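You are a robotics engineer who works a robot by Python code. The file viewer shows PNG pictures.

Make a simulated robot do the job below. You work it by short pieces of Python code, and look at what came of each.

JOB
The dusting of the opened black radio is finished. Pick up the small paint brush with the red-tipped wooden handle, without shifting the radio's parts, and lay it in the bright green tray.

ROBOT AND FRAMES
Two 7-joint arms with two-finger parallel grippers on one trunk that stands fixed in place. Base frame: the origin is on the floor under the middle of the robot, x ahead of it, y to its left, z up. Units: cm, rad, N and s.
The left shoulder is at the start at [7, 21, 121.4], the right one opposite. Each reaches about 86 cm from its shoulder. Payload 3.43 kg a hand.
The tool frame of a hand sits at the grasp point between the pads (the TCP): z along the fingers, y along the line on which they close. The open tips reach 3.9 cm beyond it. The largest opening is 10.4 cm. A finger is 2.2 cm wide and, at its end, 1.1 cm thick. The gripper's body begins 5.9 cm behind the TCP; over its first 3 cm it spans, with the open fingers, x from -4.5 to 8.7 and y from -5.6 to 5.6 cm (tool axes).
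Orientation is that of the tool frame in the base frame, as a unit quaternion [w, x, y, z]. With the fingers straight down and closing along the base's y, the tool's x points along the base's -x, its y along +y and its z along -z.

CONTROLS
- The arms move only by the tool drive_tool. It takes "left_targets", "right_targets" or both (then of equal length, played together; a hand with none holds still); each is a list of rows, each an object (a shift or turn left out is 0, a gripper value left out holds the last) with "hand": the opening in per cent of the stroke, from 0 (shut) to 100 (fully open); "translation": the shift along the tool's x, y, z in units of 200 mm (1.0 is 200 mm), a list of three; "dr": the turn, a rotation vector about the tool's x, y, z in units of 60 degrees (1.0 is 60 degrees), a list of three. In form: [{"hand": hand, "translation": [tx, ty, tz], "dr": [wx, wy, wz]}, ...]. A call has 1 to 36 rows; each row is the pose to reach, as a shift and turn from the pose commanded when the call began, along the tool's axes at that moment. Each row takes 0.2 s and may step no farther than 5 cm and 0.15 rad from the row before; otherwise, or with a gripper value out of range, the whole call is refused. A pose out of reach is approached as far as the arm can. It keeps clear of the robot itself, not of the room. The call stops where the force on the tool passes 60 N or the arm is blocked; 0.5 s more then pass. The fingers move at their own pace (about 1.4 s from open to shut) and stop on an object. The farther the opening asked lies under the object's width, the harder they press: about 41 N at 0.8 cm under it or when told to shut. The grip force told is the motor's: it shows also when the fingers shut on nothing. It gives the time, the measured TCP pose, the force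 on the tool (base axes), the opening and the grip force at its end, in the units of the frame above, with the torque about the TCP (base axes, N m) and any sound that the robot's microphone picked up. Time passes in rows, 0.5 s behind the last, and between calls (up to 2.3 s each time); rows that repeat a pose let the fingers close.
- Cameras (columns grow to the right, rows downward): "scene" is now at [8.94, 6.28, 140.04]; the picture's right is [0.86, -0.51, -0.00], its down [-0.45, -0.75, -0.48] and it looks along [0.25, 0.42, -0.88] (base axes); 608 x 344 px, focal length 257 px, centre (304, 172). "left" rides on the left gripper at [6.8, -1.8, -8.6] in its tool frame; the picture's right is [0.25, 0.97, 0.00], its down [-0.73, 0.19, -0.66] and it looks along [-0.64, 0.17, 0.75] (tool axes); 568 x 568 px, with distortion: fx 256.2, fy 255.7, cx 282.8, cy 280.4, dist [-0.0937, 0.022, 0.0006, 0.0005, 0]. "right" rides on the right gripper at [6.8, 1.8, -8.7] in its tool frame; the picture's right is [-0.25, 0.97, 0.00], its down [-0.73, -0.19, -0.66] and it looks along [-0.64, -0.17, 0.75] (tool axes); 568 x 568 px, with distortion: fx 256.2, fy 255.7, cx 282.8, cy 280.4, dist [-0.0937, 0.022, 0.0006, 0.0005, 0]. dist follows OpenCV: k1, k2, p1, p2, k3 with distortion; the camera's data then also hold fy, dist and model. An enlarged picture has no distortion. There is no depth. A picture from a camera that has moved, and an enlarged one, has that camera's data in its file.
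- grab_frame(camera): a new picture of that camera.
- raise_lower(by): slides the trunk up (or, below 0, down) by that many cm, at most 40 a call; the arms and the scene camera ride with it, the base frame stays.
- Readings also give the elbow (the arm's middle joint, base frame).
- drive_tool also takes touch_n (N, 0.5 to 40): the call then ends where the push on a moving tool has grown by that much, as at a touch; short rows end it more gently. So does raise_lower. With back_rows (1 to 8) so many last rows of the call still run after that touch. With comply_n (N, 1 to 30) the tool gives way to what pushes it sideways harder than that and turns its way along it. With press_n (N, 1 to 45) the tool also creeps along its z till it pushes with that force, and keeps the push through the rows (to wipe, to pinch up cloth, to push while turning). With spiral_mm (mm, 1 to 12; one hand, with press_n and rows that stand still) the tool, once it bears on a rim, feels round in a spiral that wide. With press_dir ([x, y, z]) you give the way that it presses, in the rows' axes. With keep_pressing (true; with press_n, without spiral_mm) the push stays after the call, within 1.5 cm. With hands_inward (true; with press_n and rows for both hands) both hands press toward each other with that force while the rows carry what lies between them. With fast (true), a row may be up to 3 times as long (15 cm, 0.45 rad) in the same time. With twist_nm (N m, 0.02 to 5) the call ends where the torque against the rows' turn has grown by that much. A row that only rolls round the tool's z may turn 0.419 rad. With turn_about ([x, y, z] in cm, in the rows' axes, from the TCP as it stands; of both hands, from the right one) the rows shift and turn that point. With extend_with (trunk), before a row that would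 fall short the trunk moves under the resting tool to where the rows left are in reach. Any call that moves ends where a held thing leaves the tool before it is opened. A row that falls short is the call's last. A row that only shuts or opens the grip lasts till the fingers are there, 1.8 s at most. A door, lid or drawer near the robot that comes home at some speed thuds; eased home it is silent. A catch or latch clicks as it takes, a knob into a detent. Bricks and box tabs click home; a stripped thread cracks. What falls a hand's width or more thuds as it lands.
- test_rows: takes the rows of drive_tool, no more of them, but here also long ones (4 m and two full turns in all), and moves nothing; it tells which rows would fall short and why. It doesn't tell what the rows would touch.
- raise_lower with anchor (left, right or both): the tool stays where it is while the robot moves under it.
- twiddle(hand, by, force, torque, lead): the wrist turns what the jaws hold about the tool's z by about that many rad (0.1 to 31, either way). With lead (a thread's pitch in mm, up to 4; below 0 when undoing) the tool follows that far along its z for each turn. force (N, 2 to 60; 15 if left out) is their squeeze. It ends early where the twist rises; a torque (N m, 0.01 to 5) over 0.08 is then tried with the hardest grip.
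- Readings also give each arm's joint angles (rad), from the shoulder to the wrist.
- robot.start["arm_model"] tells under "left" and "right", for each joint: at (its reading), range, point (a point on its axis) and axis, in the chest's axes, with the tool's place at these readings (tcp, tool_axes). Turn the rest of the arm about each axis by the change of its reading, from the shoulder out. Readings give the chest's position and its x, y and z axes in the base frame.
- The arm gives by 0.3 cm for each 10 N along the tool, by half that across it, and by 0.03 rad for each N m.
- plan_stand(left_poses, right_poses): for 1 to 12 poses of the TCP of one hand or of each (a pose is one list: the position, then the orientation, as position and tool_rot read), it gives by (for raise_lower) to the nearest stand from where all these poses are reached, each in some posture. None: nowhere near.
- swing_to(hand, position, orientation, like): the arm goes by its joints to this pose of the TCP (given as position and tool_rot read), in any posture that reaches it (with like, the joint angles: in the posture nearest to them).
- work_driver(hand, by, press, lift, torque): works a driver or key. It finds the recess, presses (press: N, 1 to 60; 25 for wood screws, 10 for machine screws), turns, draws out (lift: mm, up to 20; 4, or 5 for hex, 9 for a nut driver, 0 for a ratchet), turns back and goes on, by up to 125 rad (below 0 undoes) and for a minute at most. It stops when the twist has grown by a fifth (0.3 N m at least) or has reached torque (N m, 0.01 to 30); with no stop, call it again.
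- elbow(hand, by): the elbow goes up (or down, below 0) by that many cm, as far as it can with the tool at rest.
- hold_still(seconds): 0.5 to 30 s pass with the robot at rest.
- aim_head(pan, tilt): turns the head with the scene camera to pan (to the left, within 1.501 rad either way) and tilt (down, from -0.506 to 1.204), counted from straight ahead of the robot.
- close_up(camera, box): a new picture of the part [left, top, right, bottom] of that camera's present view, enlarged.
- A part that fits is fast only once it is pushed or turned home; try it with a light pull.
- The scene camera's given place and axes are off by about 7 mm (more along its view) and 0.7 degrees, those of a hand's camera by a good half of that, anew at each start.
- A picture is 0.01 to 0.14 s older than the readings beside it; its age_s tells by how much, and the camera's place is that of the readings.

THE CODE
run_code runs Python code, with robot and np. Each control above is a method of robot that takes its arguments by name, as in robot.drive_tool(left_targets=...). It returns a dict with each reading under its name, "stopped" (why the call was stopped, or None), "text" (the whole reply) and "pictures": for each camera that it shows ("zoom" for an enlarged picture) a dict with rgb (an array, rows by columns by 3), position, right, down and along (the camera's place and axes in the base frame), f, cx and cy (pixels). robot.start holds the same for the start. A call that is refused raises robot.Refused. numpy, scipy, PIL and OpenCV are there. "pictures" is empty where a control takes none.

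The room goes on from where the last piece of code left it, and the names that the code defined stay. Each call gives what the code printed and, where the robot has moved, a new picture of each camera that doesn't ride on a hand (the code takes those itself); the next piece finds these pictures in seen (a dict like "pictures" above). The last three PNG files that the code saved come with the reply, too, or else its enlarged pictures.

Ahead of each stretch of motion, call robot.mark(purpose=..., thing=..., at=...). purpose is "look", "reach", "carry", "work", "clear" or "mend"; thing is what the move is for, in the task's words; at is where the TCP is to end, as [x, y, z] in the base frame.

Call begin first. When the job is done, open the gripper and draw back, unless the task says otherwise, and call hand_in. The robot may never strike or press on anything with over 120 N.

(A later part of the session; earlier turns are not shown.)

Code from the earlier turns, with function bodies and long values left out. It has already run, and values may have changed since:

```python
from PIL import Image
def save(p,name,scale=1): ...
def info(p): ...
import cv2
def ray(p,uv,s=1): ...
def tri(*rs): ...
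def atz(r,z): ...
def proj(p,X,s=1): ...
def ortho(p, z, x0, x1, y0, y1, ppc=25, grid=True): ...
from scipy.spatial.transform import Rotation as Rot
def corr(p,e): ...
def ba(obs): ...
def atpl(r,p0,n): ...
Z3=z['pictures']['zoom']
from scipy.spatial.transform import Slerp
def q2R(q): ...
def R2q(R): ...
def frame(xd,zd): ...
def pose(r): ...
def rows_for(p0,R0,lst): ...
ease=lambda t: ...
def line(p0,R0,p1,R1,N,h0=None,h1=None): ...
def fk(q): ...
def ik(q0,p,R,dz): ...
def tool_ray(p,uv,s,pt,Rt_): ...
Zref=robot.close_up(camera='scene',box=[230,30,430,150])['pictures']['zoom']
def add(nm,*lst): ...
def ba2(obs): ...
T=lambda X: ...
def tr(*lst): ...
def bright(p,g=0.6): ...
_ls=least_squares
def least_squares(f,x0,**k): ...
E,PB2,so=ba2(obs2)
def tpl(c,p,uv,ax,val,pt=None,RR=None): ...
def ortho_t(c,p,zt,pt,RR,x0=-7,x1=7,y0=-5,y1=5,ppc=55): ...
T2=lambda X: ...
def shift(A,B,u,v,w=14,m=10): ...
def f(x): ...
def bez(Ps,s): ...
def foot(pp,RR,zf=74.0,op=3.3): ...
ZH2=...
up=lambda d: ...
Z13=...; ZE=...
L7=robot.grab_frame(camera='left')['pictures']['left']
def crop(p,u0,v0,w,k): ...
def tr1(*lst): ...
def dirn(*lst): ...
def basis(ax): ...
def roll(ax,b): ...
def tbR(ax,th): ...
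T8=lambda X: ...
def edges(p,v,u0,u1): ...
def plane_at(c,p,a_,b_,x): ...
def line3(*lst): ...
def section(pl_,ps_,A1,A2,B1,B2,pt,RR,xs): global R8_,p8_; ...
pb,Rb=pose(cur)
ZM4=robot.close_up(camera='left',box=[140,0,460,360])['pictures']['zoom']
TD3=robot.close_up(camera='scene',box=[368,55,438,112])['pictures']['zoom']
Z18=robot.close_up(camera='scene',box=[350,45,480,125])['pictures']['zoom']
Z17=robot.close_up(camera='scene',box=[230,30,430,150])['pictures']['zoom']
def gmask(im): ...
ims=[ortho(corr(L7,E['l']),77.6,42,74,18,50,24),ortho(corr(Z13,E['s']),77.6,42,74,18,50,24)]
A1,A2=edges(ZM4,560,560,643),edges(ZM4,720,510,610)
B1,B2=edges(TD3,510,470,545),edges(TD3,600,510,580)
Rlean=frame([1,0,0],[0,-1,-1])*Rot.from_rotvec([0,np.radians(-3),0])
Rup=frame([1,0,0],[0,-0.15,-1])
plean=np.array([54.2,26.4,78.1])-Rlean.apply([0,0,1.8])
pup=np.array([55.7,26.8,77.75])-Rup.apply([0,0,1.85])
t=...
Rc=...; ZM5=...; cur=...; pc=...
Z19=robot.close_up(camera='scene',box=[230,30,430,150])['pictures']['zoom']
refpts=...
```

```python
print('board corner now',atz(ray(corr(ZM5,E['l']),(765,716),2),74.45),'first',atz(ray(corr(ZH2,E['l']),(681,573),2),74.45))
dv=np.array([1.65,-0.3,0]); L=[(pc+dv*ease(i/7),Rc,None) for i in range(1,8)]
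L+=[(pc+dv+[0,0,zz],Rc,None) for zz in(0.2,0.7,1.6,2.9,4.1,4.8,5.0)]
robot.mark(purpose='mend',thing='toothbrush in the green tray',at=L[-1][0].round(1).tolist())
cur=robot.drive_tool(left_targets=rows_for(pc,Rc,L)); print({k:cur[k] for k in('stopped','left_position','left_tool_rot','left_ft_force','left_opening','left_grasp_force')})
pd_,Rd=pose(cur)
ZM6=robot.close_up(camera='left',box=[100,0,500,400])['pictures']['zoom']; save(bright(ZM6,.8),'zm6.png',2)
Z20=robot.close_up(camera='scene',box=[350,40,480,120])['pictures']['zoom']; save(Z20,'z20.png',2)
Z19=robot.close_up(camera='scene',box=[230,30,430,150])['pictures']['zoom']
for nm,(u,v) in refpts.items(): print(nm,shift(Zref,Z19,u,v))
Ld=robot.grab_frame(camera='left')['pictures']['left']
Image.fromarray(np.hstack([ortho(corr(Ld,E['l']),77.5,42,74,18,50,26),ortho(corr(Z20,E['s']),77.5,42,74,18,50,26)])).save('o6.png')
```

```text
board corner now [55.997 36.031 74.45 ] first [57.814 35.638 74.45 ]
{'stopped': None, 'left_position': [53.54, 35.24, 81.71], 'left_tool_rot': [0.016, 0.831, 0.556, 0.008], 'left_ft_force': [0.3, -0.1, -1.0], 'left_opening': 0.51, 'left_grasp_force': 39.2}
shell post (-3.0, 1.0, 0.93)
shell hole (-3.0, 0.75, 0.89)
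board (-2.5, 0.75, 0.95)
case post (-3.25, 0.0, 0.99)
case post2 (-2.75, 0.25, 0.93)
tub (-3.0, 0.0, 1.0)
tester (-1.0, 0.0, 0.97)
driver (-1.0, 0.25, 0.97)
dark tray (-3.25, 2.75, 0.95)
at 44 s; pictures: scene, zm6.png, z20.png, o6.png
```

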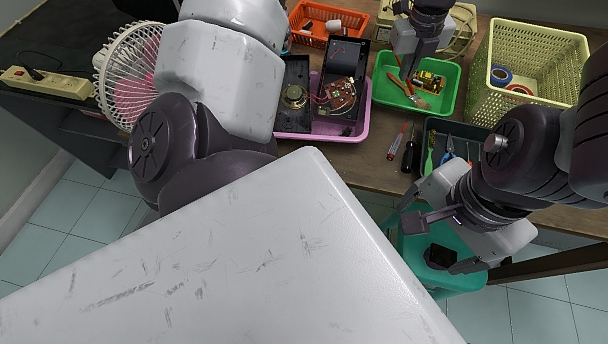

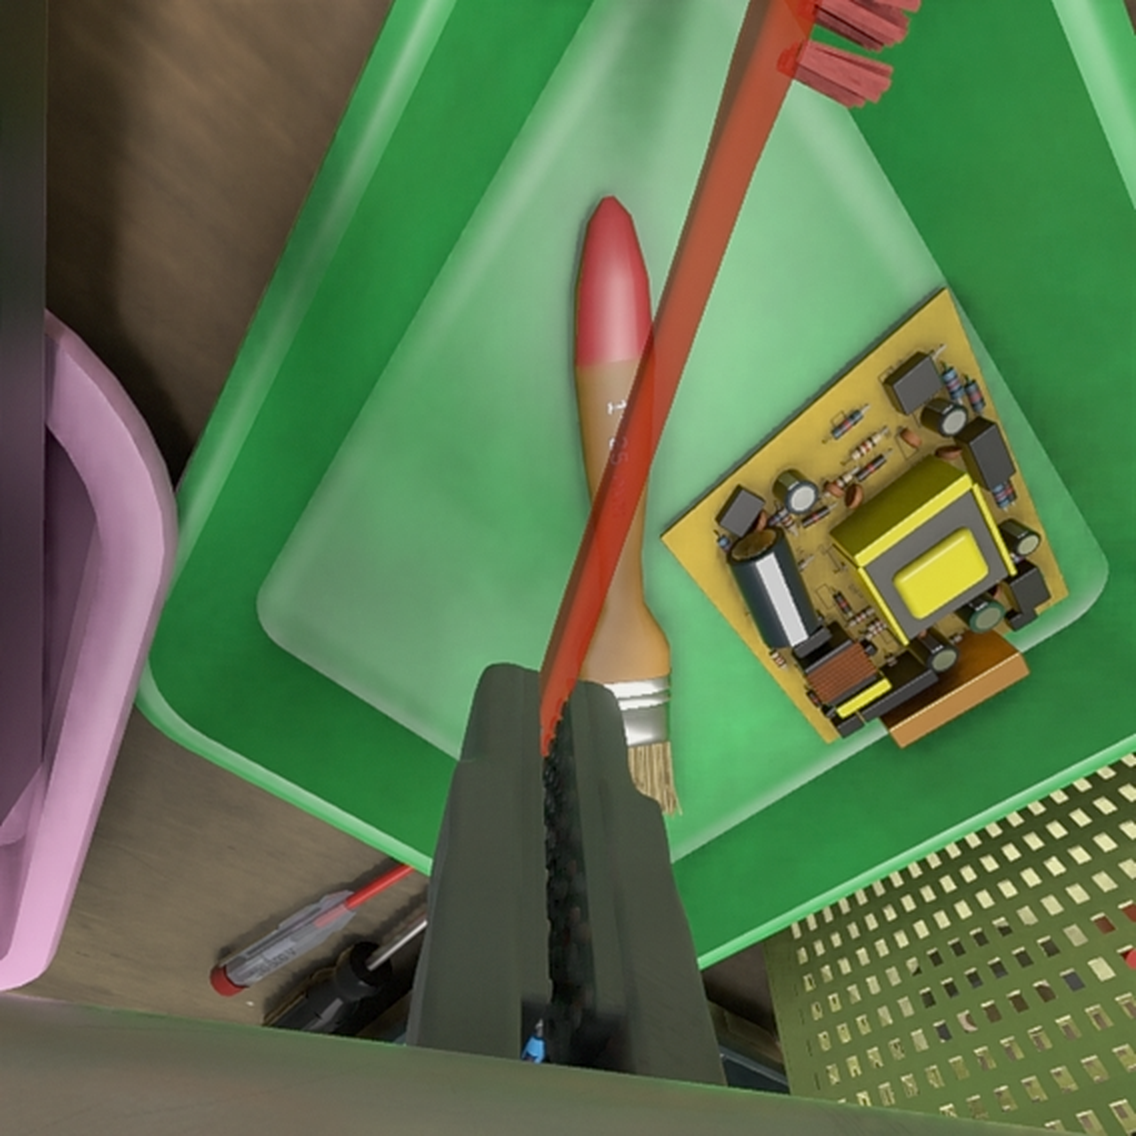

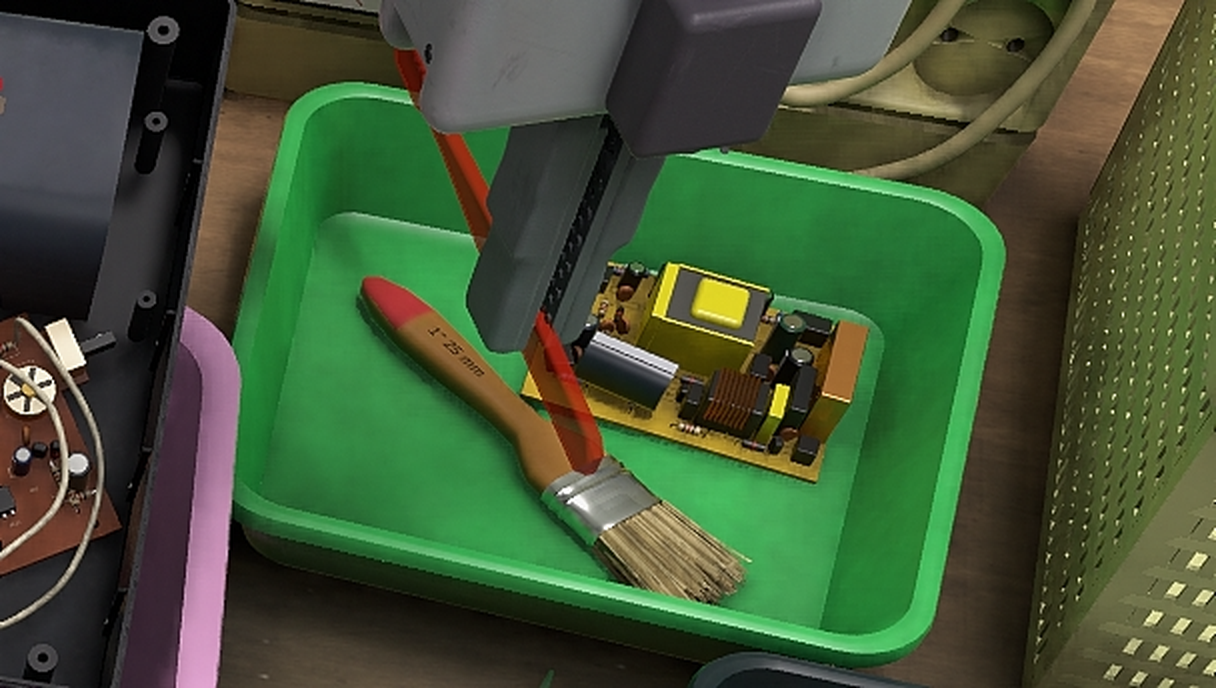

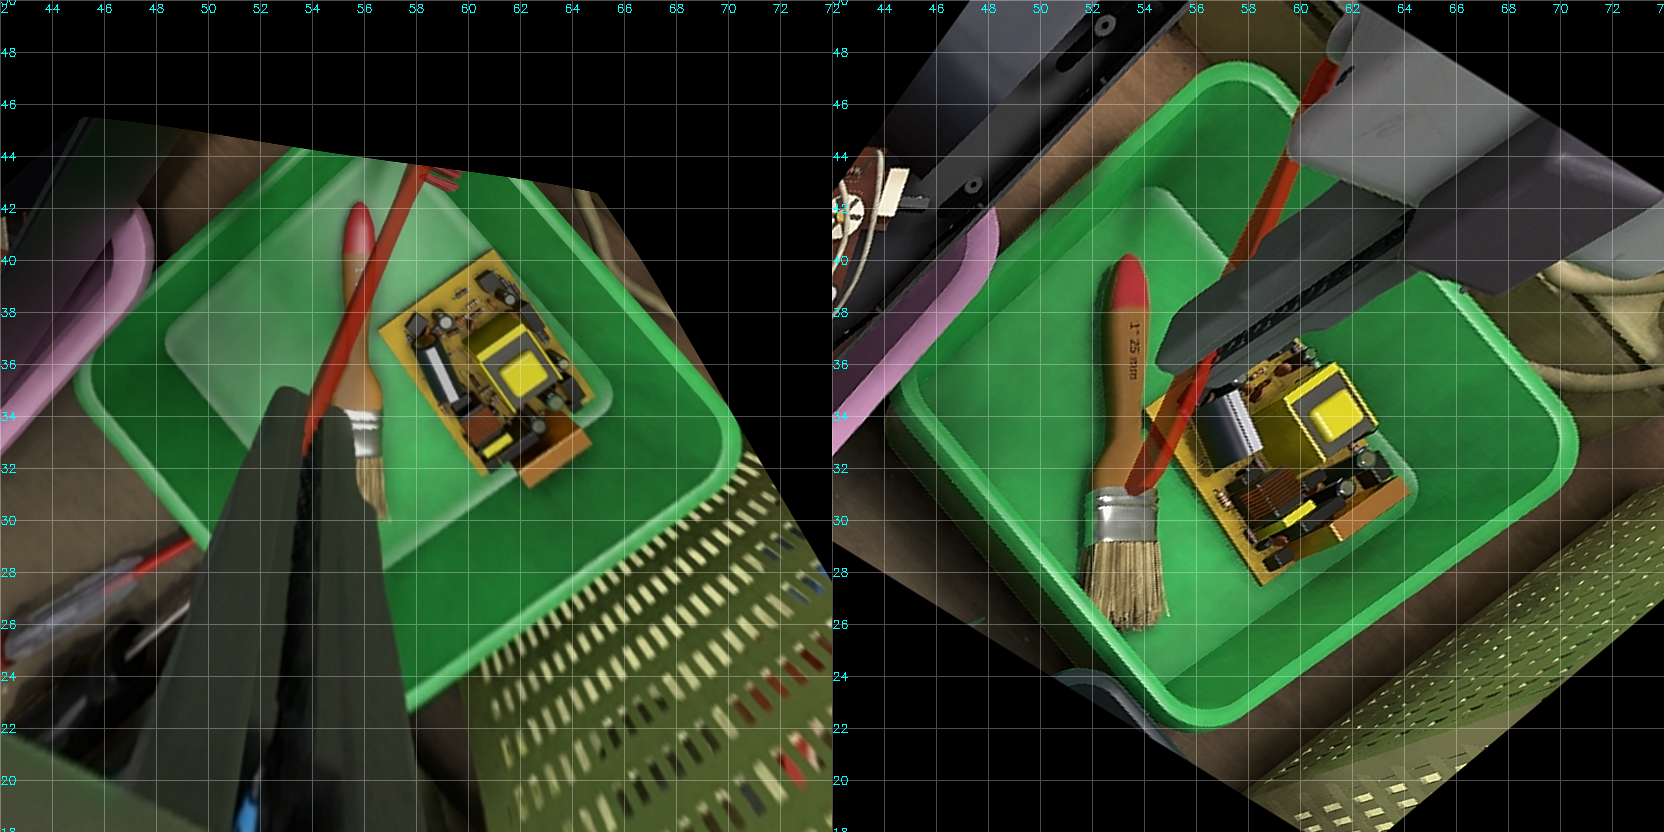

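```python
A1,A2=edges(ZM6,170,680,780),edges(ZM6,290,655,730); print(A1,A2)
print('y of axis',[tpl('l',ZM6,((A[0][0]+A[1][0])/2,A[0][1]),2,1.2,pd_,Rd) for A in(A1,A2)])
for nm,uv in {'end':(592,467),'near grip':(541,340),'past grip':(472,197),'neck':(449,143),'head':(413,65)}.items(): print(nm,tpl('s',Z20,uv,1,0.0,pd_,Rd),tpl('s',Z20,uv,1,0.15,pd_,Rd))
print('tips',tpl('s',Z20,(522,349),0,-1.05,pd_,Rd))
print('tuft base',tpl('l',ZM6,(803,62),1,0.35,pd_,Rd), tpl('l',ZM6,(803,62),0,8.4,pd_,Rd))
print('top edge at pad',tpl('l',ZM6,(547,755),0,0.3,pd_,Rd),tpl('s',Z20,(543,312),0,-1.05,pd_,Rd))
for nm,a_,b_,c_,d_ in [('right rim',(720,953),(1120,753),(985,270),(920,600)),('near rim',(200,732),(420,862),(300,517),(820,632))]:
    print(nm,line3(('l',ZM6,a_,b_,2),('s',Z20,c_,d_,2)))
```

```text
((np.float64(701.5), 170.5), (np.float64(753.5), 170.5)) ((np.float64(663.5), 290.5), (np.float64(711.5), 290.5))
y of axis [array([7.711, 0.241, 1.2  ]), array([6.662, 0.23 , 1.2  ])]
end [-5.89   0.     1.882] [-5.687  0.15   2.106]
near grip [-1.638  0.     1.405] [-1.413  0.15   1.627]
past grip [4.032 0.    1.287] [4.286 0.15  1.507]
neck [ 6.141 -0.     1.117] [6.405 0.15  1.337]
head [9.455 0.    0.976] [9.737 0.15  1.195]
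tips [-1.05  -0.069  2.21 ]
tuft base [8.376 0.35  0.032] [8.4   0.379 0.154]
top edge at pad [0.3   0.234 0.374] [-1.05   0.136  0.997]
right rim (array([57.18 , 22.566, 77.498]), array([-0.81 , -0.586, -0.01 ]))
near rim (array([44.047, 36.39 , 77.161]), array([ 0.627, -0.778,  0.034]))
at 44 s; pictures: none, as the robot has not moved
```

```python
Xb,ab=line3(('l',ZE,(620,903),(1130,772),2),('s',Z3,(617,455),(657,205),2)); print('basket rim',Xb,ab,Xb+ab*(63-Xb[0])/ab[0])
bb=[atz(ray(corr(ZE,E['l']),uv,2),73.9) for uv in[(610,735),(1120,555)]]; print('basket foot',bb)
nb=np.array([-ab[1],ab[0],0]); nb/=np.linalg.norm(nb)*np.sign(nb[1])
axis_pt=np.array([0,0.05,1.4]); tgt=np.array([54.3,26.0,78.0]); hov=tgt+[0,0,1.3]
print('head to basket rim / foot',(np.array([65,25.2,79])-Xb)@nb,(np.array([65,25.2,79])-bb[0])@nb)
a0=pd_+Rd.apply(axis_pt); sl=Slerp([0,1],Rot.concatenate([Rd,Rlean])); N=18; L=[]
for i in range(1,N+1):
    s=ease(i/N); R=sl(s); ap=bez([a0,[54,29,83.5],[54.2,26.2,83],hov],s); p=ap-R.apply(axis_pt); L.append((p,R,None))
    if i%2==0: print(ap.round(1),'head',(p+R.apply([10.7,0,.8])).round(1),'end',(p+R.apply([-5.8,0,1.75])).round(1),'body',(p+R.apply([2.3,-5.6,-5.9])).round(1),'cam',(p+R.apply([6.8,-1.8,-8.6])).round(1))
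rows=rows_for(pd_,Rd,L); print(robot.test_rows(left_targets=rows)['text'])
```

```text
basket rim [59.308 20.686 85.193] [-0.788 -0.616 -0.025] [63.    23.572 85.31 ]
basket foot [array([61.76 , 19.618, 73.9  ]), array([77.367, 32.752, 73.9  ])]
head to basket rim / foot 0.05064276781357469 2.4021149409983704
[53.7 34.6 80.6] head [58.1 44.3 81. ] end [51.2 29.3 80.4] body [49.2 39.3 87.5] cam [54.4 41.9 90.4]
[53.8 33.  81.3] head [59.2 42.3 81.3] end [50.8 28.  81.3] body [49.6 38.6 87.8] cam [54.9 40.9 90.6]
[53.9 31.  82.1] head [60.6 39.4 81.5] end [50.2 26.6 82.3] body [50.3 37.8 87.7] cam [55.8 39.5 90.7]
[54.  29.2 82.4] head [62.2 36.1 81.5] end [49.5 25.5 82.8] body [51.4 37.  87.1] cam [57.  38.1 90.2]
[54.1 27.7 82.2] head [63.5 32.8 81.2] end [49.  24.9 82.7] body [52.8 36.4 85.8] cam [58.3 36.7 89.3]
[54.2 26.7 81.5] head [64.4 30.  80.7] end [48.7 25.  81.9] body [54.3 35.9 84.1] cam [59.6 35.6 87.9]
[54.3 26.2 80.5] head [64.8 27.8 80.1] end [48.5 25.4 80.7] body [55.7 35.4 82.3] cam [60.7 34.8 86.4]
[54.3 26.  79.7] head [65.  26.5 79.5] end [48.5 25.8 79.7] body [56.6 35.2 80.9] cam [61.4 34.3 85.3]
[54.3 26.  79.3] head [65.  26.1 79.3] end [48.5 26.  79.2] body [57.  35.1 80.4] cam [61.6 34.1 84.8]
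every row is in reach
at 44 s; pictures: scene
```

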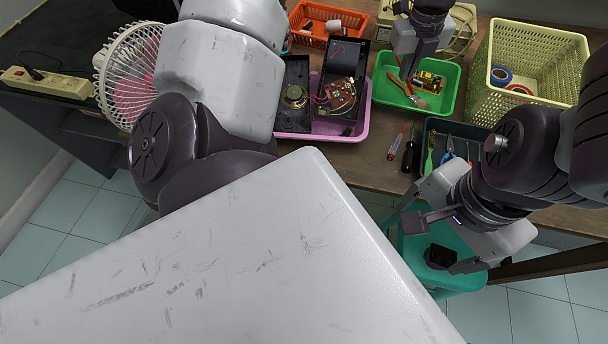

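```python
robot.mark(purpose='mend',thing='toothbrush in the green tray',at=(tgt-Rlean.apply(axis_pt)).round(1).tolist())
cur=robot.drive_tool(left_targets=rows); print({k:cur[k] for k in('stopped','left_position','left_tool_rot','left_ft_force','left_opening','left_grasp_force','left_joint angles')})
pe,Re=pose(cur); print('axis',pe+Re.apply(axis_pt),'head',pe+Re.apply([10.7,0.1,.8]),'end',pe+Re.apply([-5.8,0,1.75]))
ZM7=robot.close_up(camera='left',box=[100,0,500,400])['pictures']['zoom']; save(bright(ZM7,.8),'zm7.png',2)
Z21=robot.close_up(camera='scene',box=[385,60,485,125])['pictures']['zoom']; save(Z21,'z21.png',2)
```

```text
{'stopped': None, 'left_position': [54.49, 27.1, 80.43], 'left_tool_rot': [0.379, 0.925, -0.01, -0.022], 'left_ft_force': [0.4, -0.4, -0.4], 'left_opening': 0.51, 'left_grasp_force': 38.6, 'left_joint angles': [-1.133, 2.295, 0.646, 1.466, -0.374, 0.949, -0.599]}
axis [54.422 26.083 79.469] head [65.139 26.092 79.576] end [48.612 26.078 79.377]
at 48 s; pictures: scene, zm7.png, z21.png
```

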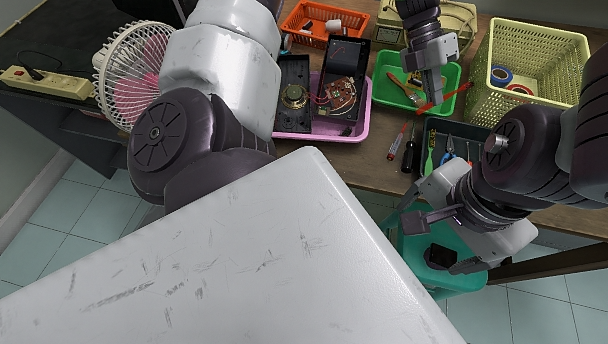

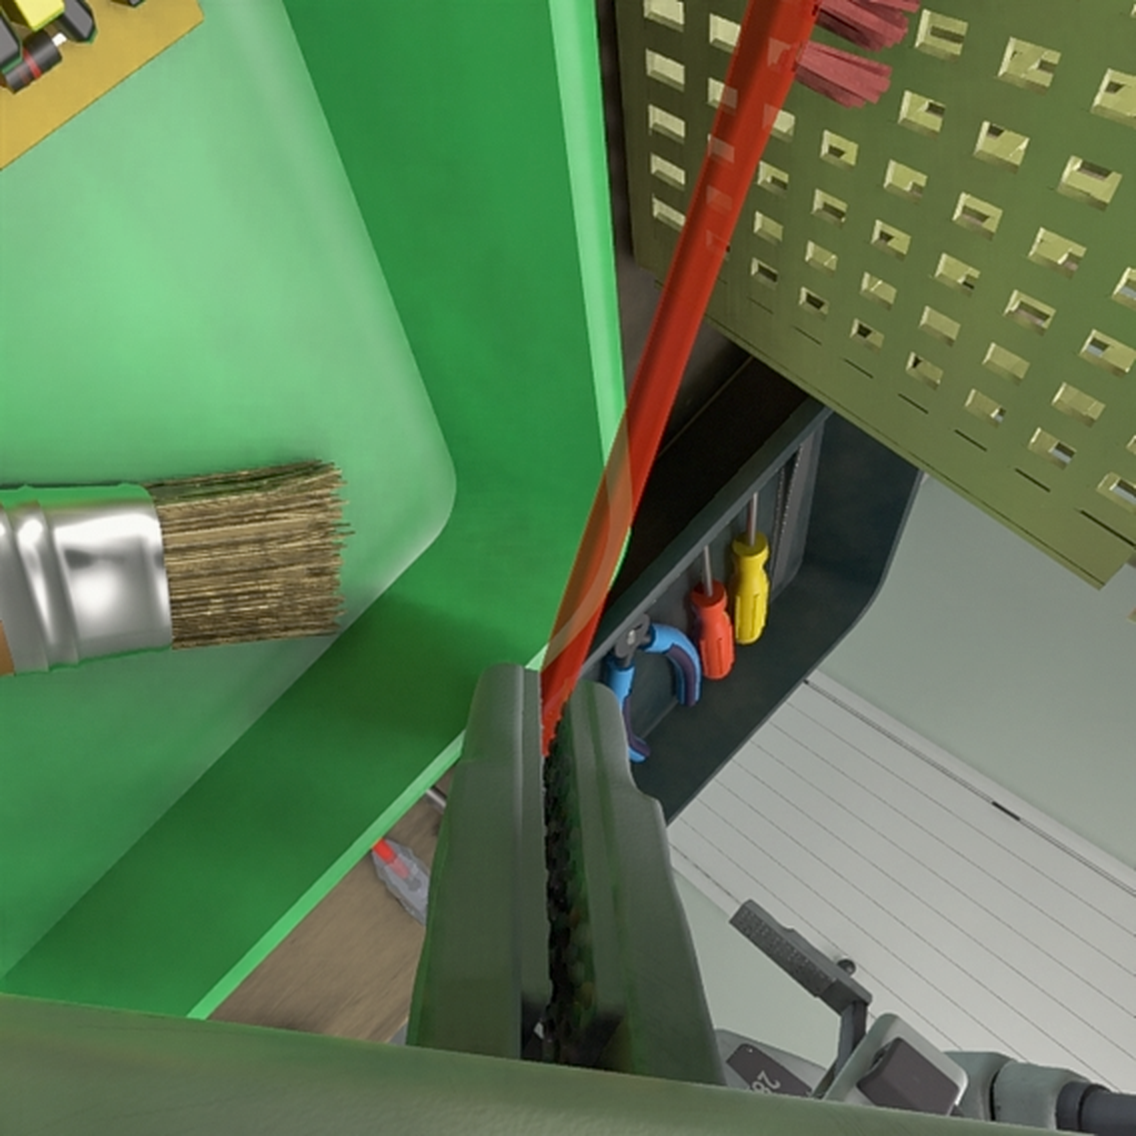

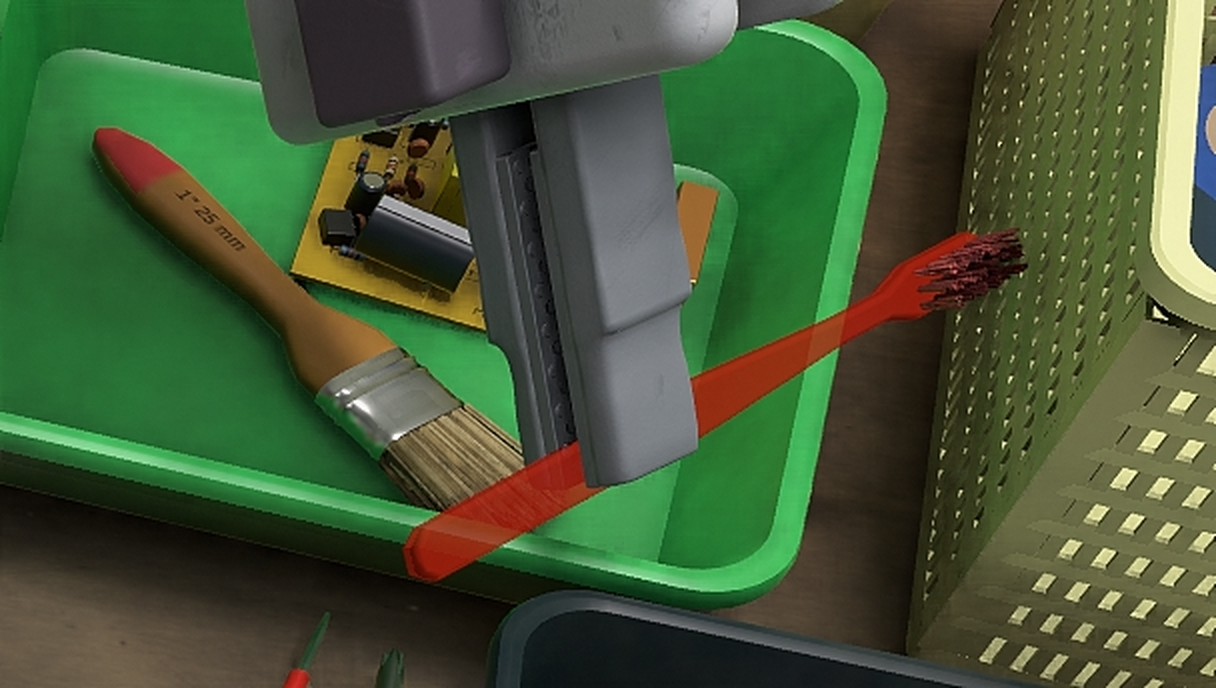

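```python
ae=pe+Re.apply(axis_pt)
L=[(pe+np.array([-0.05,0.05,zz-ae[2]]),Re,None) for zz in(79.2,78.85,78.55,78.35,78.22,78.12,78.04,77.97,77.9)]
rows=rows_for(pe,Re,L); t=robot.test_rows(left_targets=rows); print(t['text'])
if 'every row' in t['text']:
    cur=robot.drive_tool(left_targets=rows,touch_n=1.8); print({k:cur[k] for k in('stopped','left_position','left_tool_rot','left_ft_force','left_ft_torque','left_opening','left_joint angles')})
    pf,Rf=pose(cur); print('axis',pf+Rf.apply(axis_pt),'head',pf+Rf.apply([10.7,0.1,.8]),'end',pf+Rf.apply([-5.8,0,1.75]))
    ZM8=robot.close_up(camera='left',box=[100,0,500,400])['pictures']['zoom']; save(bright(ZM8,.8),'zm8.png',2)
    Z22=robot.close_up(camera='scene',box=[385,60,485,125])['pictures']['zoom']; save(Z22,'z22.png',2)
```

```text
every row is in reach
{'stopped': "stopped in row 6 (left hand): the force on the tool changed by as much as was asked; the commanded pose now lies on the row's line, as far along as the tool got", 'left_position': [54.44, 26.95, 79.54], 'left_tool_rot': [0.379, 0.925, -0.009, -0.022], 'left_ft_force': [-0.4, -0.1, 0.4], 'left_ft_torque': [0.02, -0.04, -0.04], 'left_opening': 0.51, 'left_joint angles': [-1.148, 2.302, 0.627, 1.464, -0.335, 0.939, -0.588]}
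axis [54.373 25.933 78.579] head [65.09  25.961 78.678] end [48.563 25.917 78.491]
at 49 s; pictures: scene, zm8.png, z22.png
```

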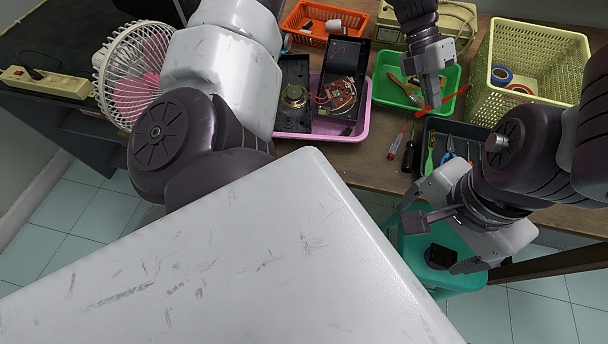

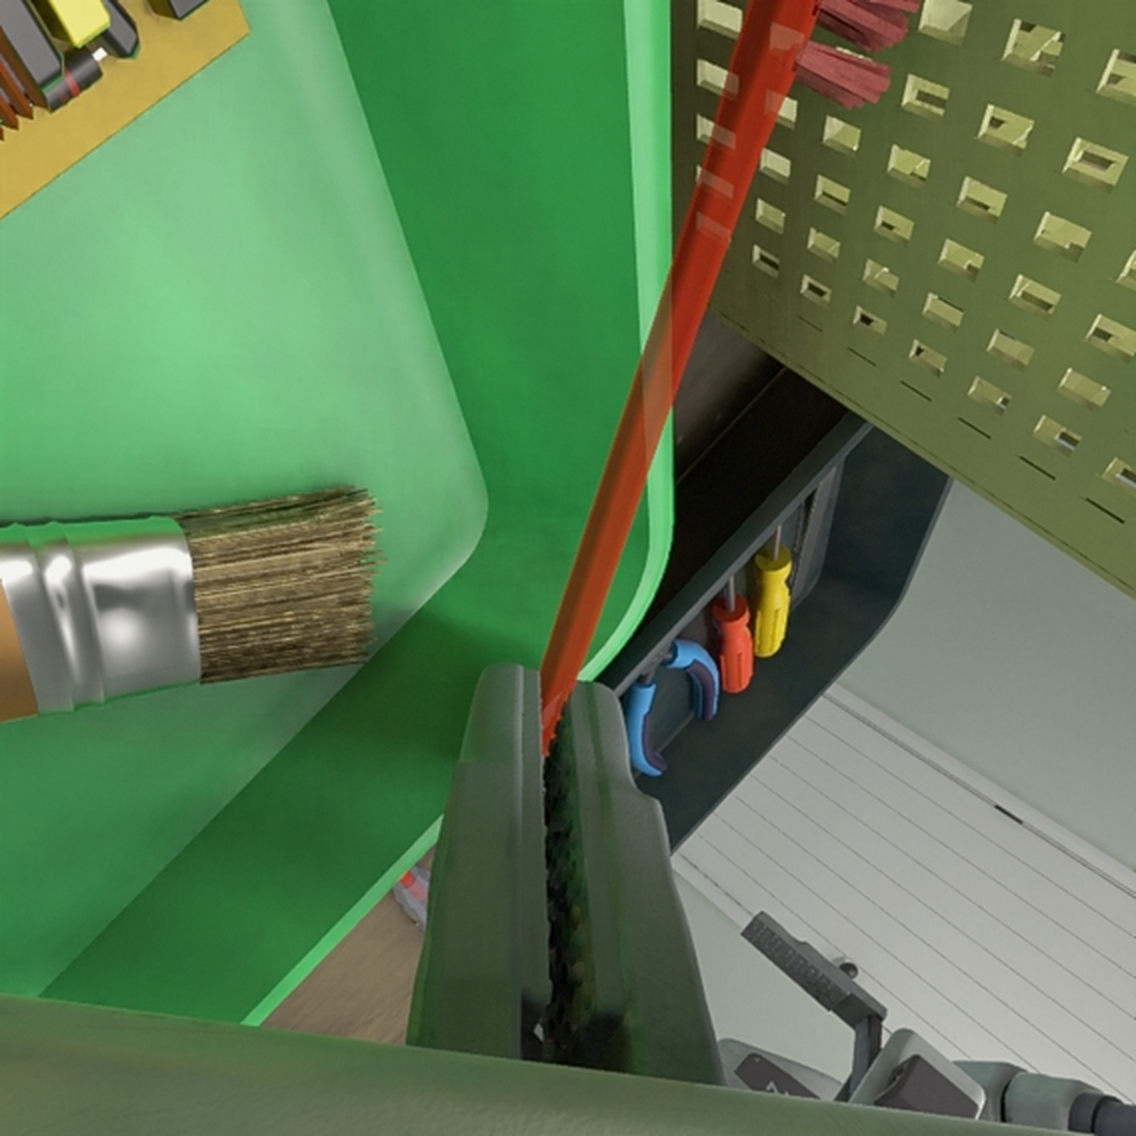

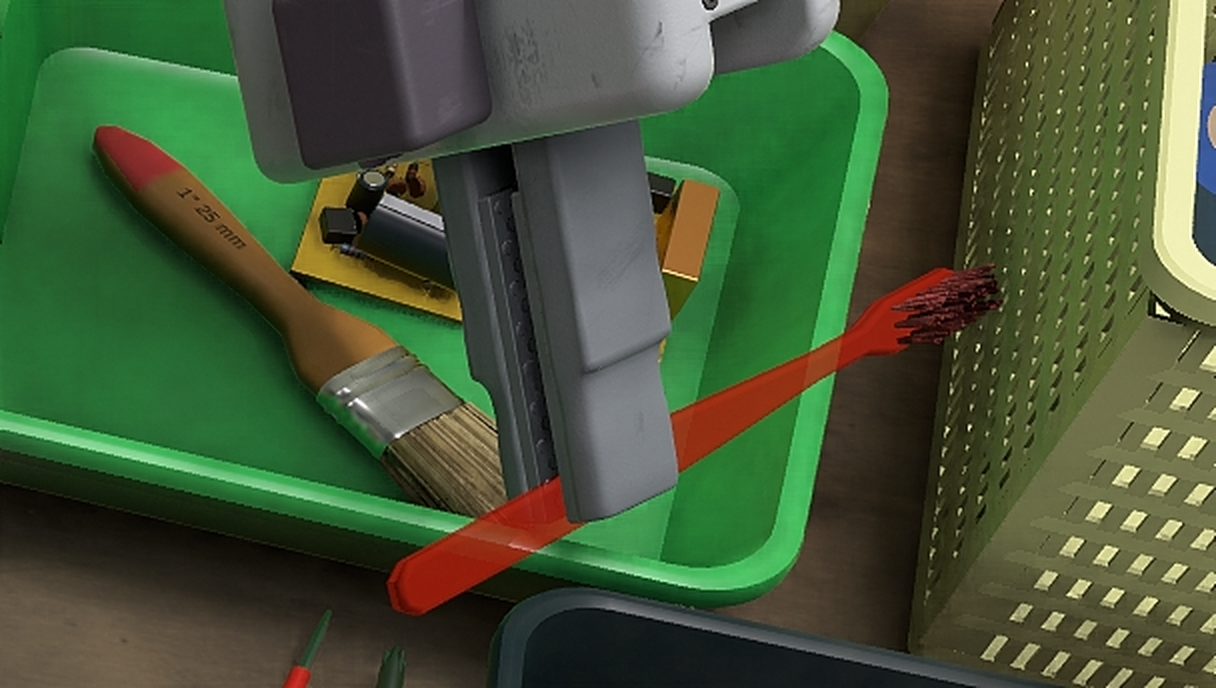

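```python
Xt,at_=line3(('l',ZM8,(727,170),(580,620),2),('s',Z22,(420,580),(825,360),2)); print(Xt,at_)
def gap(X1,a1,X2,a2):
    t_=np.linalg.solve(np.array([a1[:2],-a2[:2]]).T,(X2-X1)[:2]); return X1+t_[0]*a1,X2+t_[1]*a2
Xr,ar=line3(('l',ZM8,(627,20),(644,450),2),('s',Z22,(857,125),(782,500),2)); print('right',gap(Xt,at_,Xr,ar),ar)
Xn,an=line3(('l',ZM8,(247,1020),(438,817),2),('s',Z22,(20,413),(660,559),2)); print('near',gap(Xt,at_,Xn,an),an)
for x in(49,54.4,64): print(Rf.inv().apply(Xt+at_*(x-Xt[0])/at_[0]-pf))
```

```text
[46.062 25.504 78.27 ] [-1.    -0.005  0.008]
right (array([61.424, 25.578, 78.154]), array([61.424, 25.578, 77.06 ])) [-0.808 -0.589 -0.026]
near (array([53.199, 25.538, 78.216]), array([53.199, 25.538, 77.451])) [ 0.655 -0.756 -0.01 ]
[-5.342  0.113  2.182]
[0.052 0.067 1.936]
[ 9.642 -0.017  1.499]
at 49 s; pictures: none, as the robot has not moved
```

```python
af=pf+Rf.apply(axis_pt); L=[]
for i in range(1,8):
    R=Rot.from_rotvec([0,np.radians(1.8)*min(1,i/3),0])*Rf; L.append((af+np.array([0,0.25*min(1,i/2),-0.07*i])-R.apply(axis_pt),R,None))
rows=rows_for(pf,Rf,L); t=robot.test_rows(left_targets=rows); print(t['text'])
if 'every row' in t['text']:
    cur=robot.drive_tool(left_targets=rows,touch_n=2.3); print({k:cur[k] for k in('stopped','left_position','left_tool_rot','left_ft_force','left_ft_torque','left_opening','left_joint angles')})
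    pg,Rg_=pose(cur); print('axis',pg+Rg_.apply(axis_pt),'head',pg+Rg_.apply([10.7,0.1,.8]),'end',pg+Rg_.apply([-5.8,0,1.75]))
    ZM9=robot.close_up(camera='left',box=[100,0,500,400])['pictures']['zoom']; save(bright(ZM9,.8),'zm9.png',2)
    Z23=robot.close_up(camera='scene',box=[385,60,485,125])['pictures']['zoom']; save(Z23,'z23.png',2)
```

```text
every row is in reach
{'stopped': "stopped in row 3 (left hand): the force on the tool changed by as much as was asked; the commanded pose now lies on the row's line, as far along as the tool got", 'left_position': [54.36, 27.18, 79.36], 'left_tool_rot': [0.381, 0.924, -0.007, -0.03], 'left_ft_force': [-0.1, 0.3, 0.5], 'left_ft_torque': [0.0, 0.0, 0.0], 'left_opening': 0.51, 'left_joint angles': [-1.159, 2.307, 0.627, 1.442, -0.333, 0.967, -0.583]}
axis [54.275 26.159 78.404] head [64.992 26.163 78.328] end [48.465 26.156 78.412]
at 50 s; pictures: scene, zm9.png, z23.png
```

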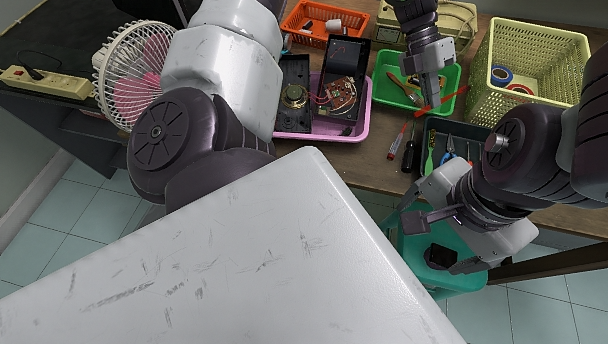

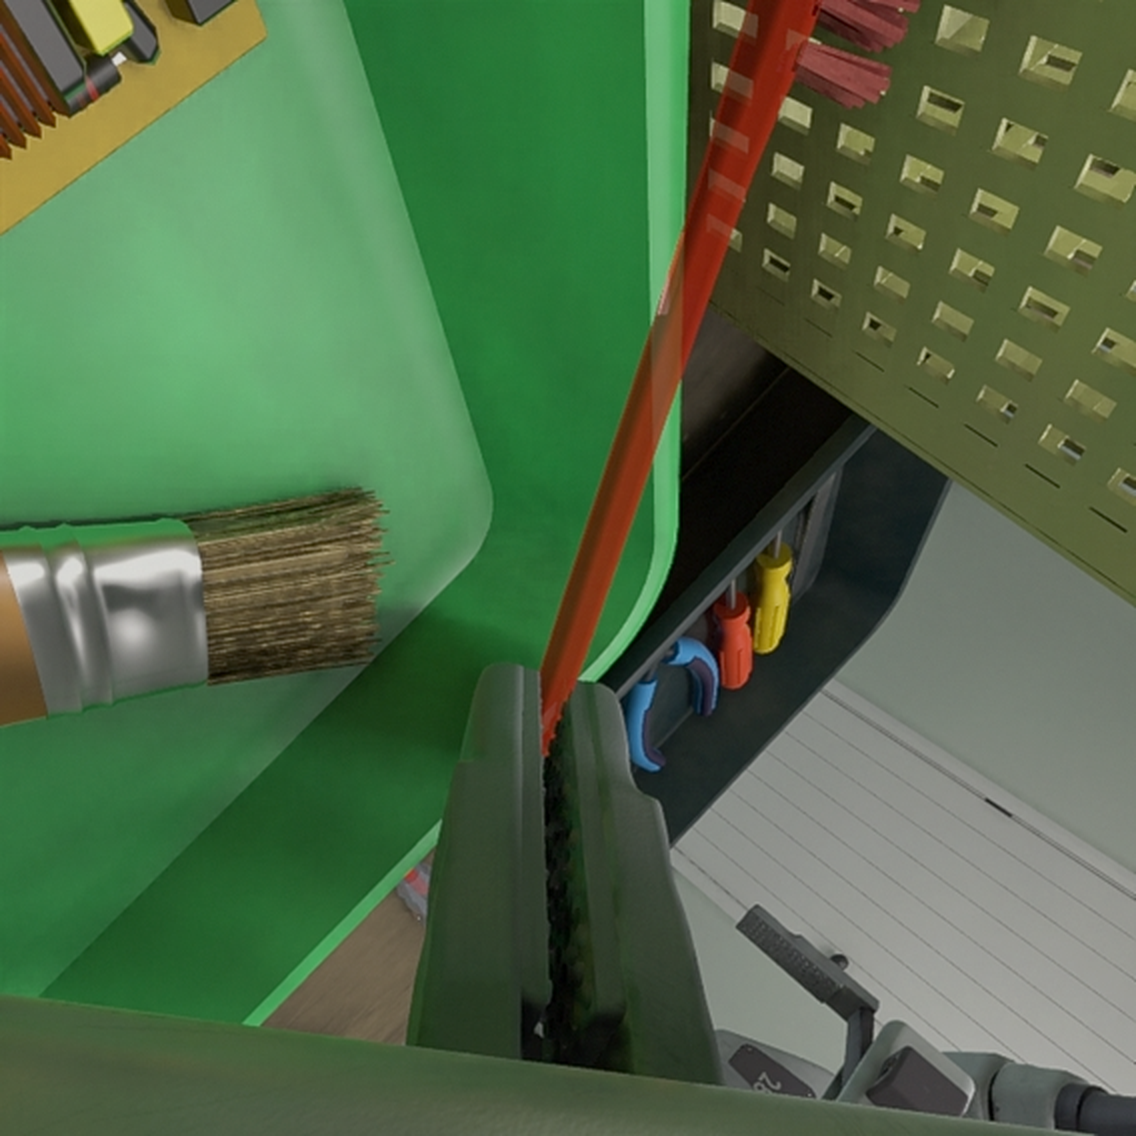

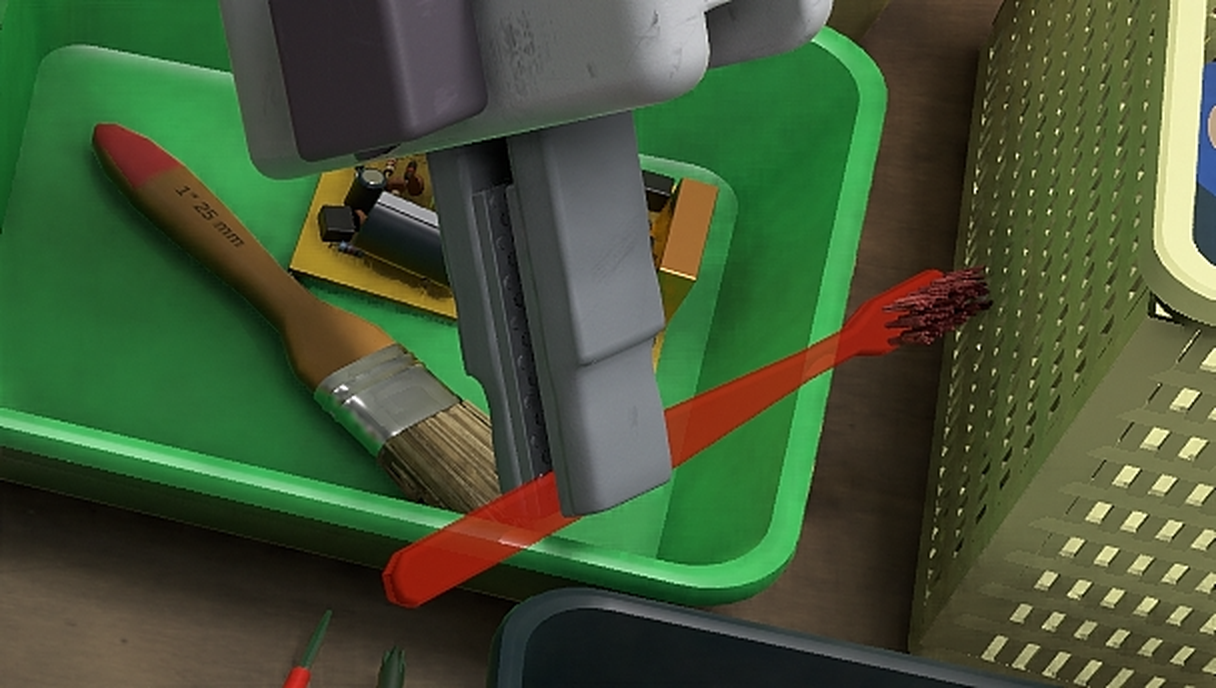

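```python
L=[(pg+Rg_.apply([0,0,-zz]),Rg_,h) for zz,h in[(0.1,13),(0.2,17),(0.3,21),(0.4,26)]]
cur=robot.drive_tool(left_targets=rows_for(pg,Rg_,L)); print({k:cur[k] for k in('stopped','left_position','left_tool_rot','left_ft_force','left_opening')}); print(cur['text'][-150:])
ph,Rh=pose(cur)
ZM10=robot.close_up(camera='left',box=[100,0,500,400])['pictures']['zoom']; save(bright(ZM10,.8),'zm10.png',2)
Z24=robot.close_up(camera='scene',box=[385,60,485,125])['pictures']['zoom']; save(Z24,'z24.png',2)
```

```text
{'stopped': None, 'left_position': [54.4, 27.58, 79.67], 'left_tool_rot': [0.382, 0.923, -0.004, -0.035], 'left_ft_force': [0.0, -0.2, 0.3], 'left_opening': 2.72}
 42.1]
chest position: [0.35, 0.21, 102.38]
chest axes: [[1.0, 0.0, -0.0038], [0.0, 1.0, -0.002], [0.0038, 0.002, 1.0]]
head pan, tilt: [1.033, 1.063]
at 52 s; pictures: scene, zm10.png, z24.png
```

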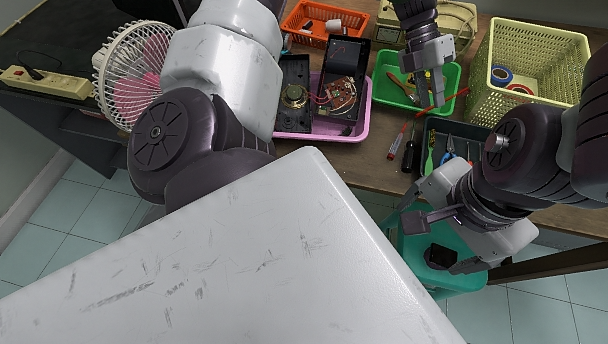

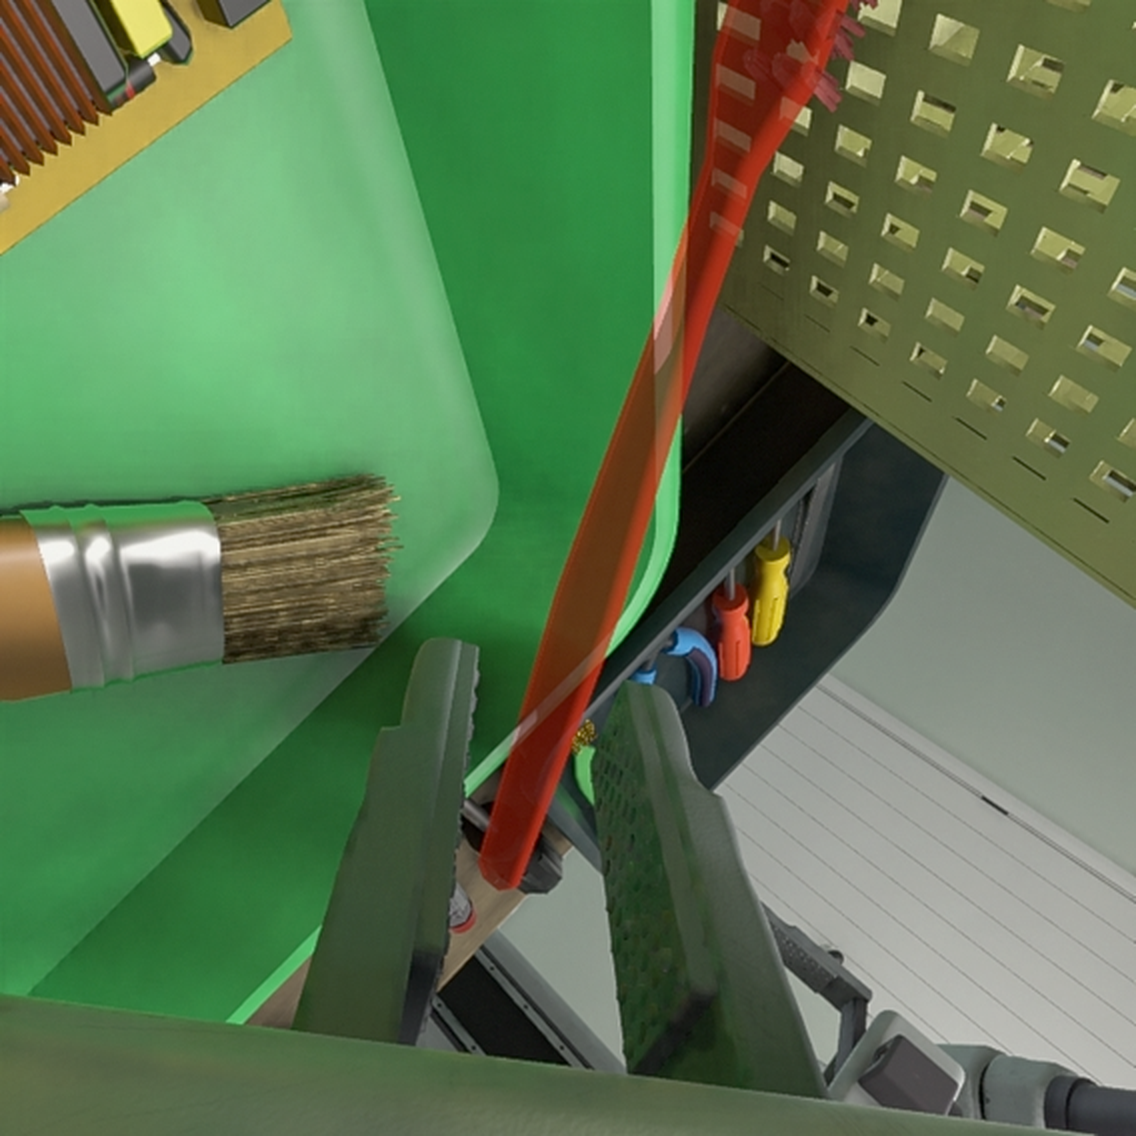

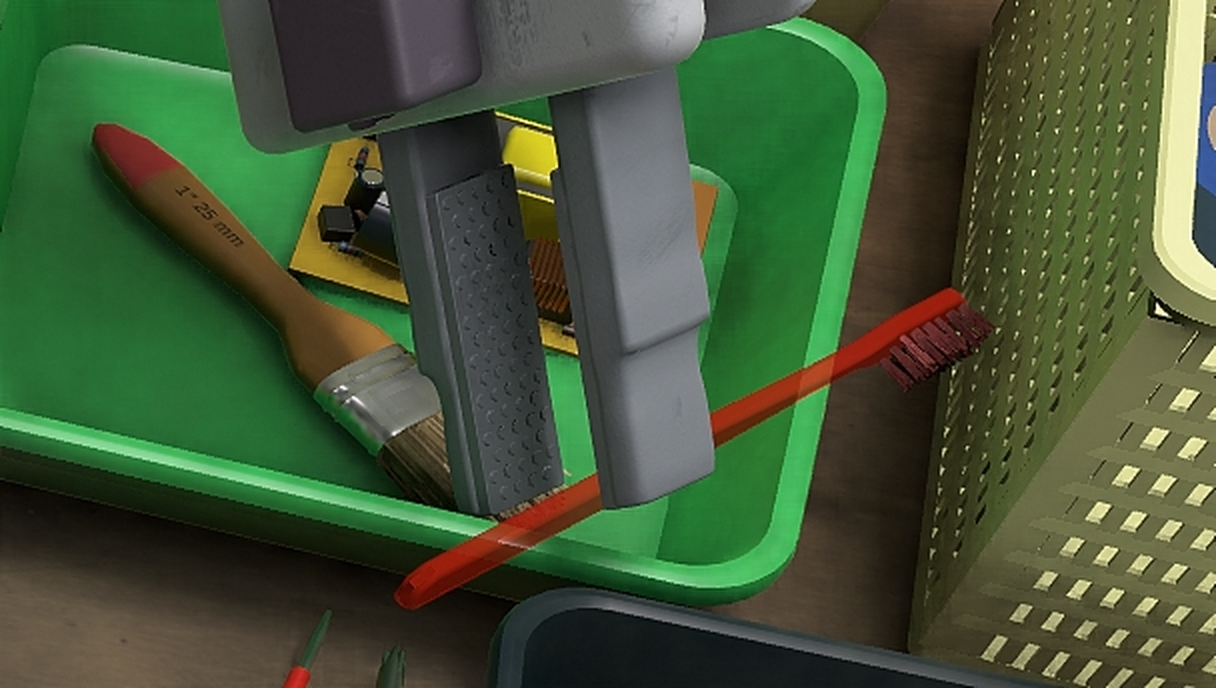

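```python
for nm,P_,pt,RR,q in[('Z23 pad tip',Z23,pg,Rg_,[-1.05,0.25,2.08]),('Z24 upper',Z24,ph,Rh,[-1.05,1.36,2.48]),('Z24 lower-',Z24,ph,Rh,[-1.05,-1.36,2.48]),('Z24 lower+',Z24,ph,Rh,[1.05,-1.36,2.48]),('Z24 lower top-',Z24,ph,Rh,[-1.05,-1.36,2.48-6.8]),('Z24 lower top+',Z24,ph,Rh,[1.05,-1.36,2.48-6.8])]:
    print(nm,np.round(proj(corr(P_,E['s']),pt+RR.apply(q),2)))
for q in([1.05,-1.36,2.48],[1.05,1.36,2.48],[-1.05,1.36,2.48]): print(np.round(proj(corr(ZM10,E['l']),ph+Rh.apply(q),2)))
obsf=[([-1.05,-1.36,2.48],(488,514)),([1.05,-1.36,2.48],(564,483)),([-1.05,-1.36,-4.32],(437,193)),([1.05,-1.36,-4.32],(512,164))]
def f(x):
    e=E['s'].copy(); e[3:5]+=x; return np.concatenate([np.array(proj(corr(Z24,e),ph+Rh.apply(q),2))-uv for q,uv in obsf])
s=_ls(f,[0,0]); print(np.degrees(s.x),s.fun.round(1)); E['t']=E['s'].copy(); E['t'][3:5]+=s.x
for c in 'st':
    Xt,at_=line3(('l',ZM10,(722,210),(503,870),2),(c,Z24,(410,590),(825,372),2)); 
    print(c,[ (Xt+at_*(x-Xt[0])/at_[0]).round(2) for x in(49,56,64)],Rh.inv().apply(Xt+at_*(54.3-Xt[0])/at_[0]-ph))
    Xr,ar=line3(('l',ZM10,(652,20),(656,500),2),(c,Z24,(855,125),(781,500),2)); print(' right',gap(Xt,at_,Xr,ar),ar)
    Xn,an=line3(('l',ZM10,(232,1018),(505,743),2),(c,Z24,(20,410),(660,556),2)); print(' near',gap(Xt,at_,Xn,an),an)
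    print(' ends',tri(ray(corr(Z24,E[c]),(400,597),2),(Xt,at_))[0],tri(ray(corr(Z24,E[c]),(958,295),2),(Xt,at_))[0])
```

```text
Z23 pad tip [551. 509.]
Z24 upper [592. 502.]
Z24 lower- [488. 508.]
Z24 lower+ [558. 476.]
Z24 lower top- [432. 193.]
Z24 lower top+ [506. 163.]
[468. 647.]
[608. 678.]
[576. 763.]
[ 0.075 -0.079] [ 4.1 -2.5 -1.3 -3.3 -0.7  3.  -1.9  2.3]
s [array([49.  , 25.33, 78.49]), array([56.  , 25.36, 78.24]), array([64.  , 25.39, 77.97])] [0.061 0.61  2.543]
 right (array([60.858, 25.379, 78.075]), array([60.858, 25.379, 77.491])) [-0.809 -0.588 -0.015]
 near (array([53.302, 25.348, 78.337]), array([53.302, 25.348, 77.597])) [ 0.645 -0.764  0.002]
 ends [48.454 25.314 78.499] [65.596 25.462 77.941]
t [array([49.  , 25.42, 78.54]), array([56.  , 25.45, 78.3 ]), array([64.  , 25.48, 78.03])] [0.054 0.588 2.44 ]
 right (array([60.73 , 25.469, 78.14 ]), array([60.73 , 25.469, 77.631])) [-0.808 -0.588 -0.015]
 near (array([53.285, 25.436, 78.396]), array([53.285, 25.436, 77.619])) [ 0.645 -0.765  0.002]
 ends [48.391 25.399 78.557] [65.503 25.554 78.006]
at 52 s; pictures: none, as the robot has not moved
```

```python
def Rl(deg,pitch=0):
    r=np.radians(deg); return Rot.from_rotvec([0,np.radians(pitch),0])*frame([1,0,0],[0,-np.sin(r),-np.cos(r)])
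Rp=Rl(15,2); sl=Slerp([0,1],Rot.concatenate([Rh,Rp])); N=10; L=[]
ax_at=lambda x:np.array([x,25.4,78.27-0.034*(x-56)])
q0=Rh.inv().apply(ax_at(54.3)-ph); q1=np.array([0,0,1.25])
for i in range(1,N+1):
    s=ease(i/N); R=sl(s); L.append((ax_at(54.3+2.0*min(1,s/0.8))-R.apply(q0+(q1-q0)*s),R,26 if i<7 else(21.5 if i<8 else 17)))
rows=rows_for(ph,Rh,L)
Rs2=Rl(54); pset=np.array([55.9,26.4,78.1])-Rs2.apply(q1)
t=robot.test_rows(left_targets=rows+rows_for(ph,Rh,[(pset+[0,0,1],Rs2,None),(pset-[0,0,.2],Rs2,None)])); print(t['text'])
if 'every row' in t['text']:
    robot.mark(purpose='mend',thing='toothbrush in the green tray',at=L[-1][0].round(1).tolist())
    cur=robot.drive_tool(left_targets=rows); print({k:cur[k] for k in('stopped','left_position','left_tool_rot','left_ft_force','left_opening','left_joint angles')})
    pi_,Ri=pose(cur); print(Ri.inv().apply(ax_at(56.3)-pi_))
    ZM11=robot.close_up(camera='left',box=[100,0,500,400])['pictures']['zoom']; save(bright(ZM11,.8),'zm11.png',2)
    Z25=robot.close_up(camera='scene',box=[385,60,485,125])['pictures']['zoom']; save(Z25,'z25.png',2)
```

```text
left hand would fall short: row 12 (row 12: joint 1 at its end (1 is at the shoulder); short by 1.2 cm and 0.035 rad; another posture of the arm reaches the last pose; with extend_with the robot looks for a place from which the rows are in reach)
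at 52 s; pictures: scene
```

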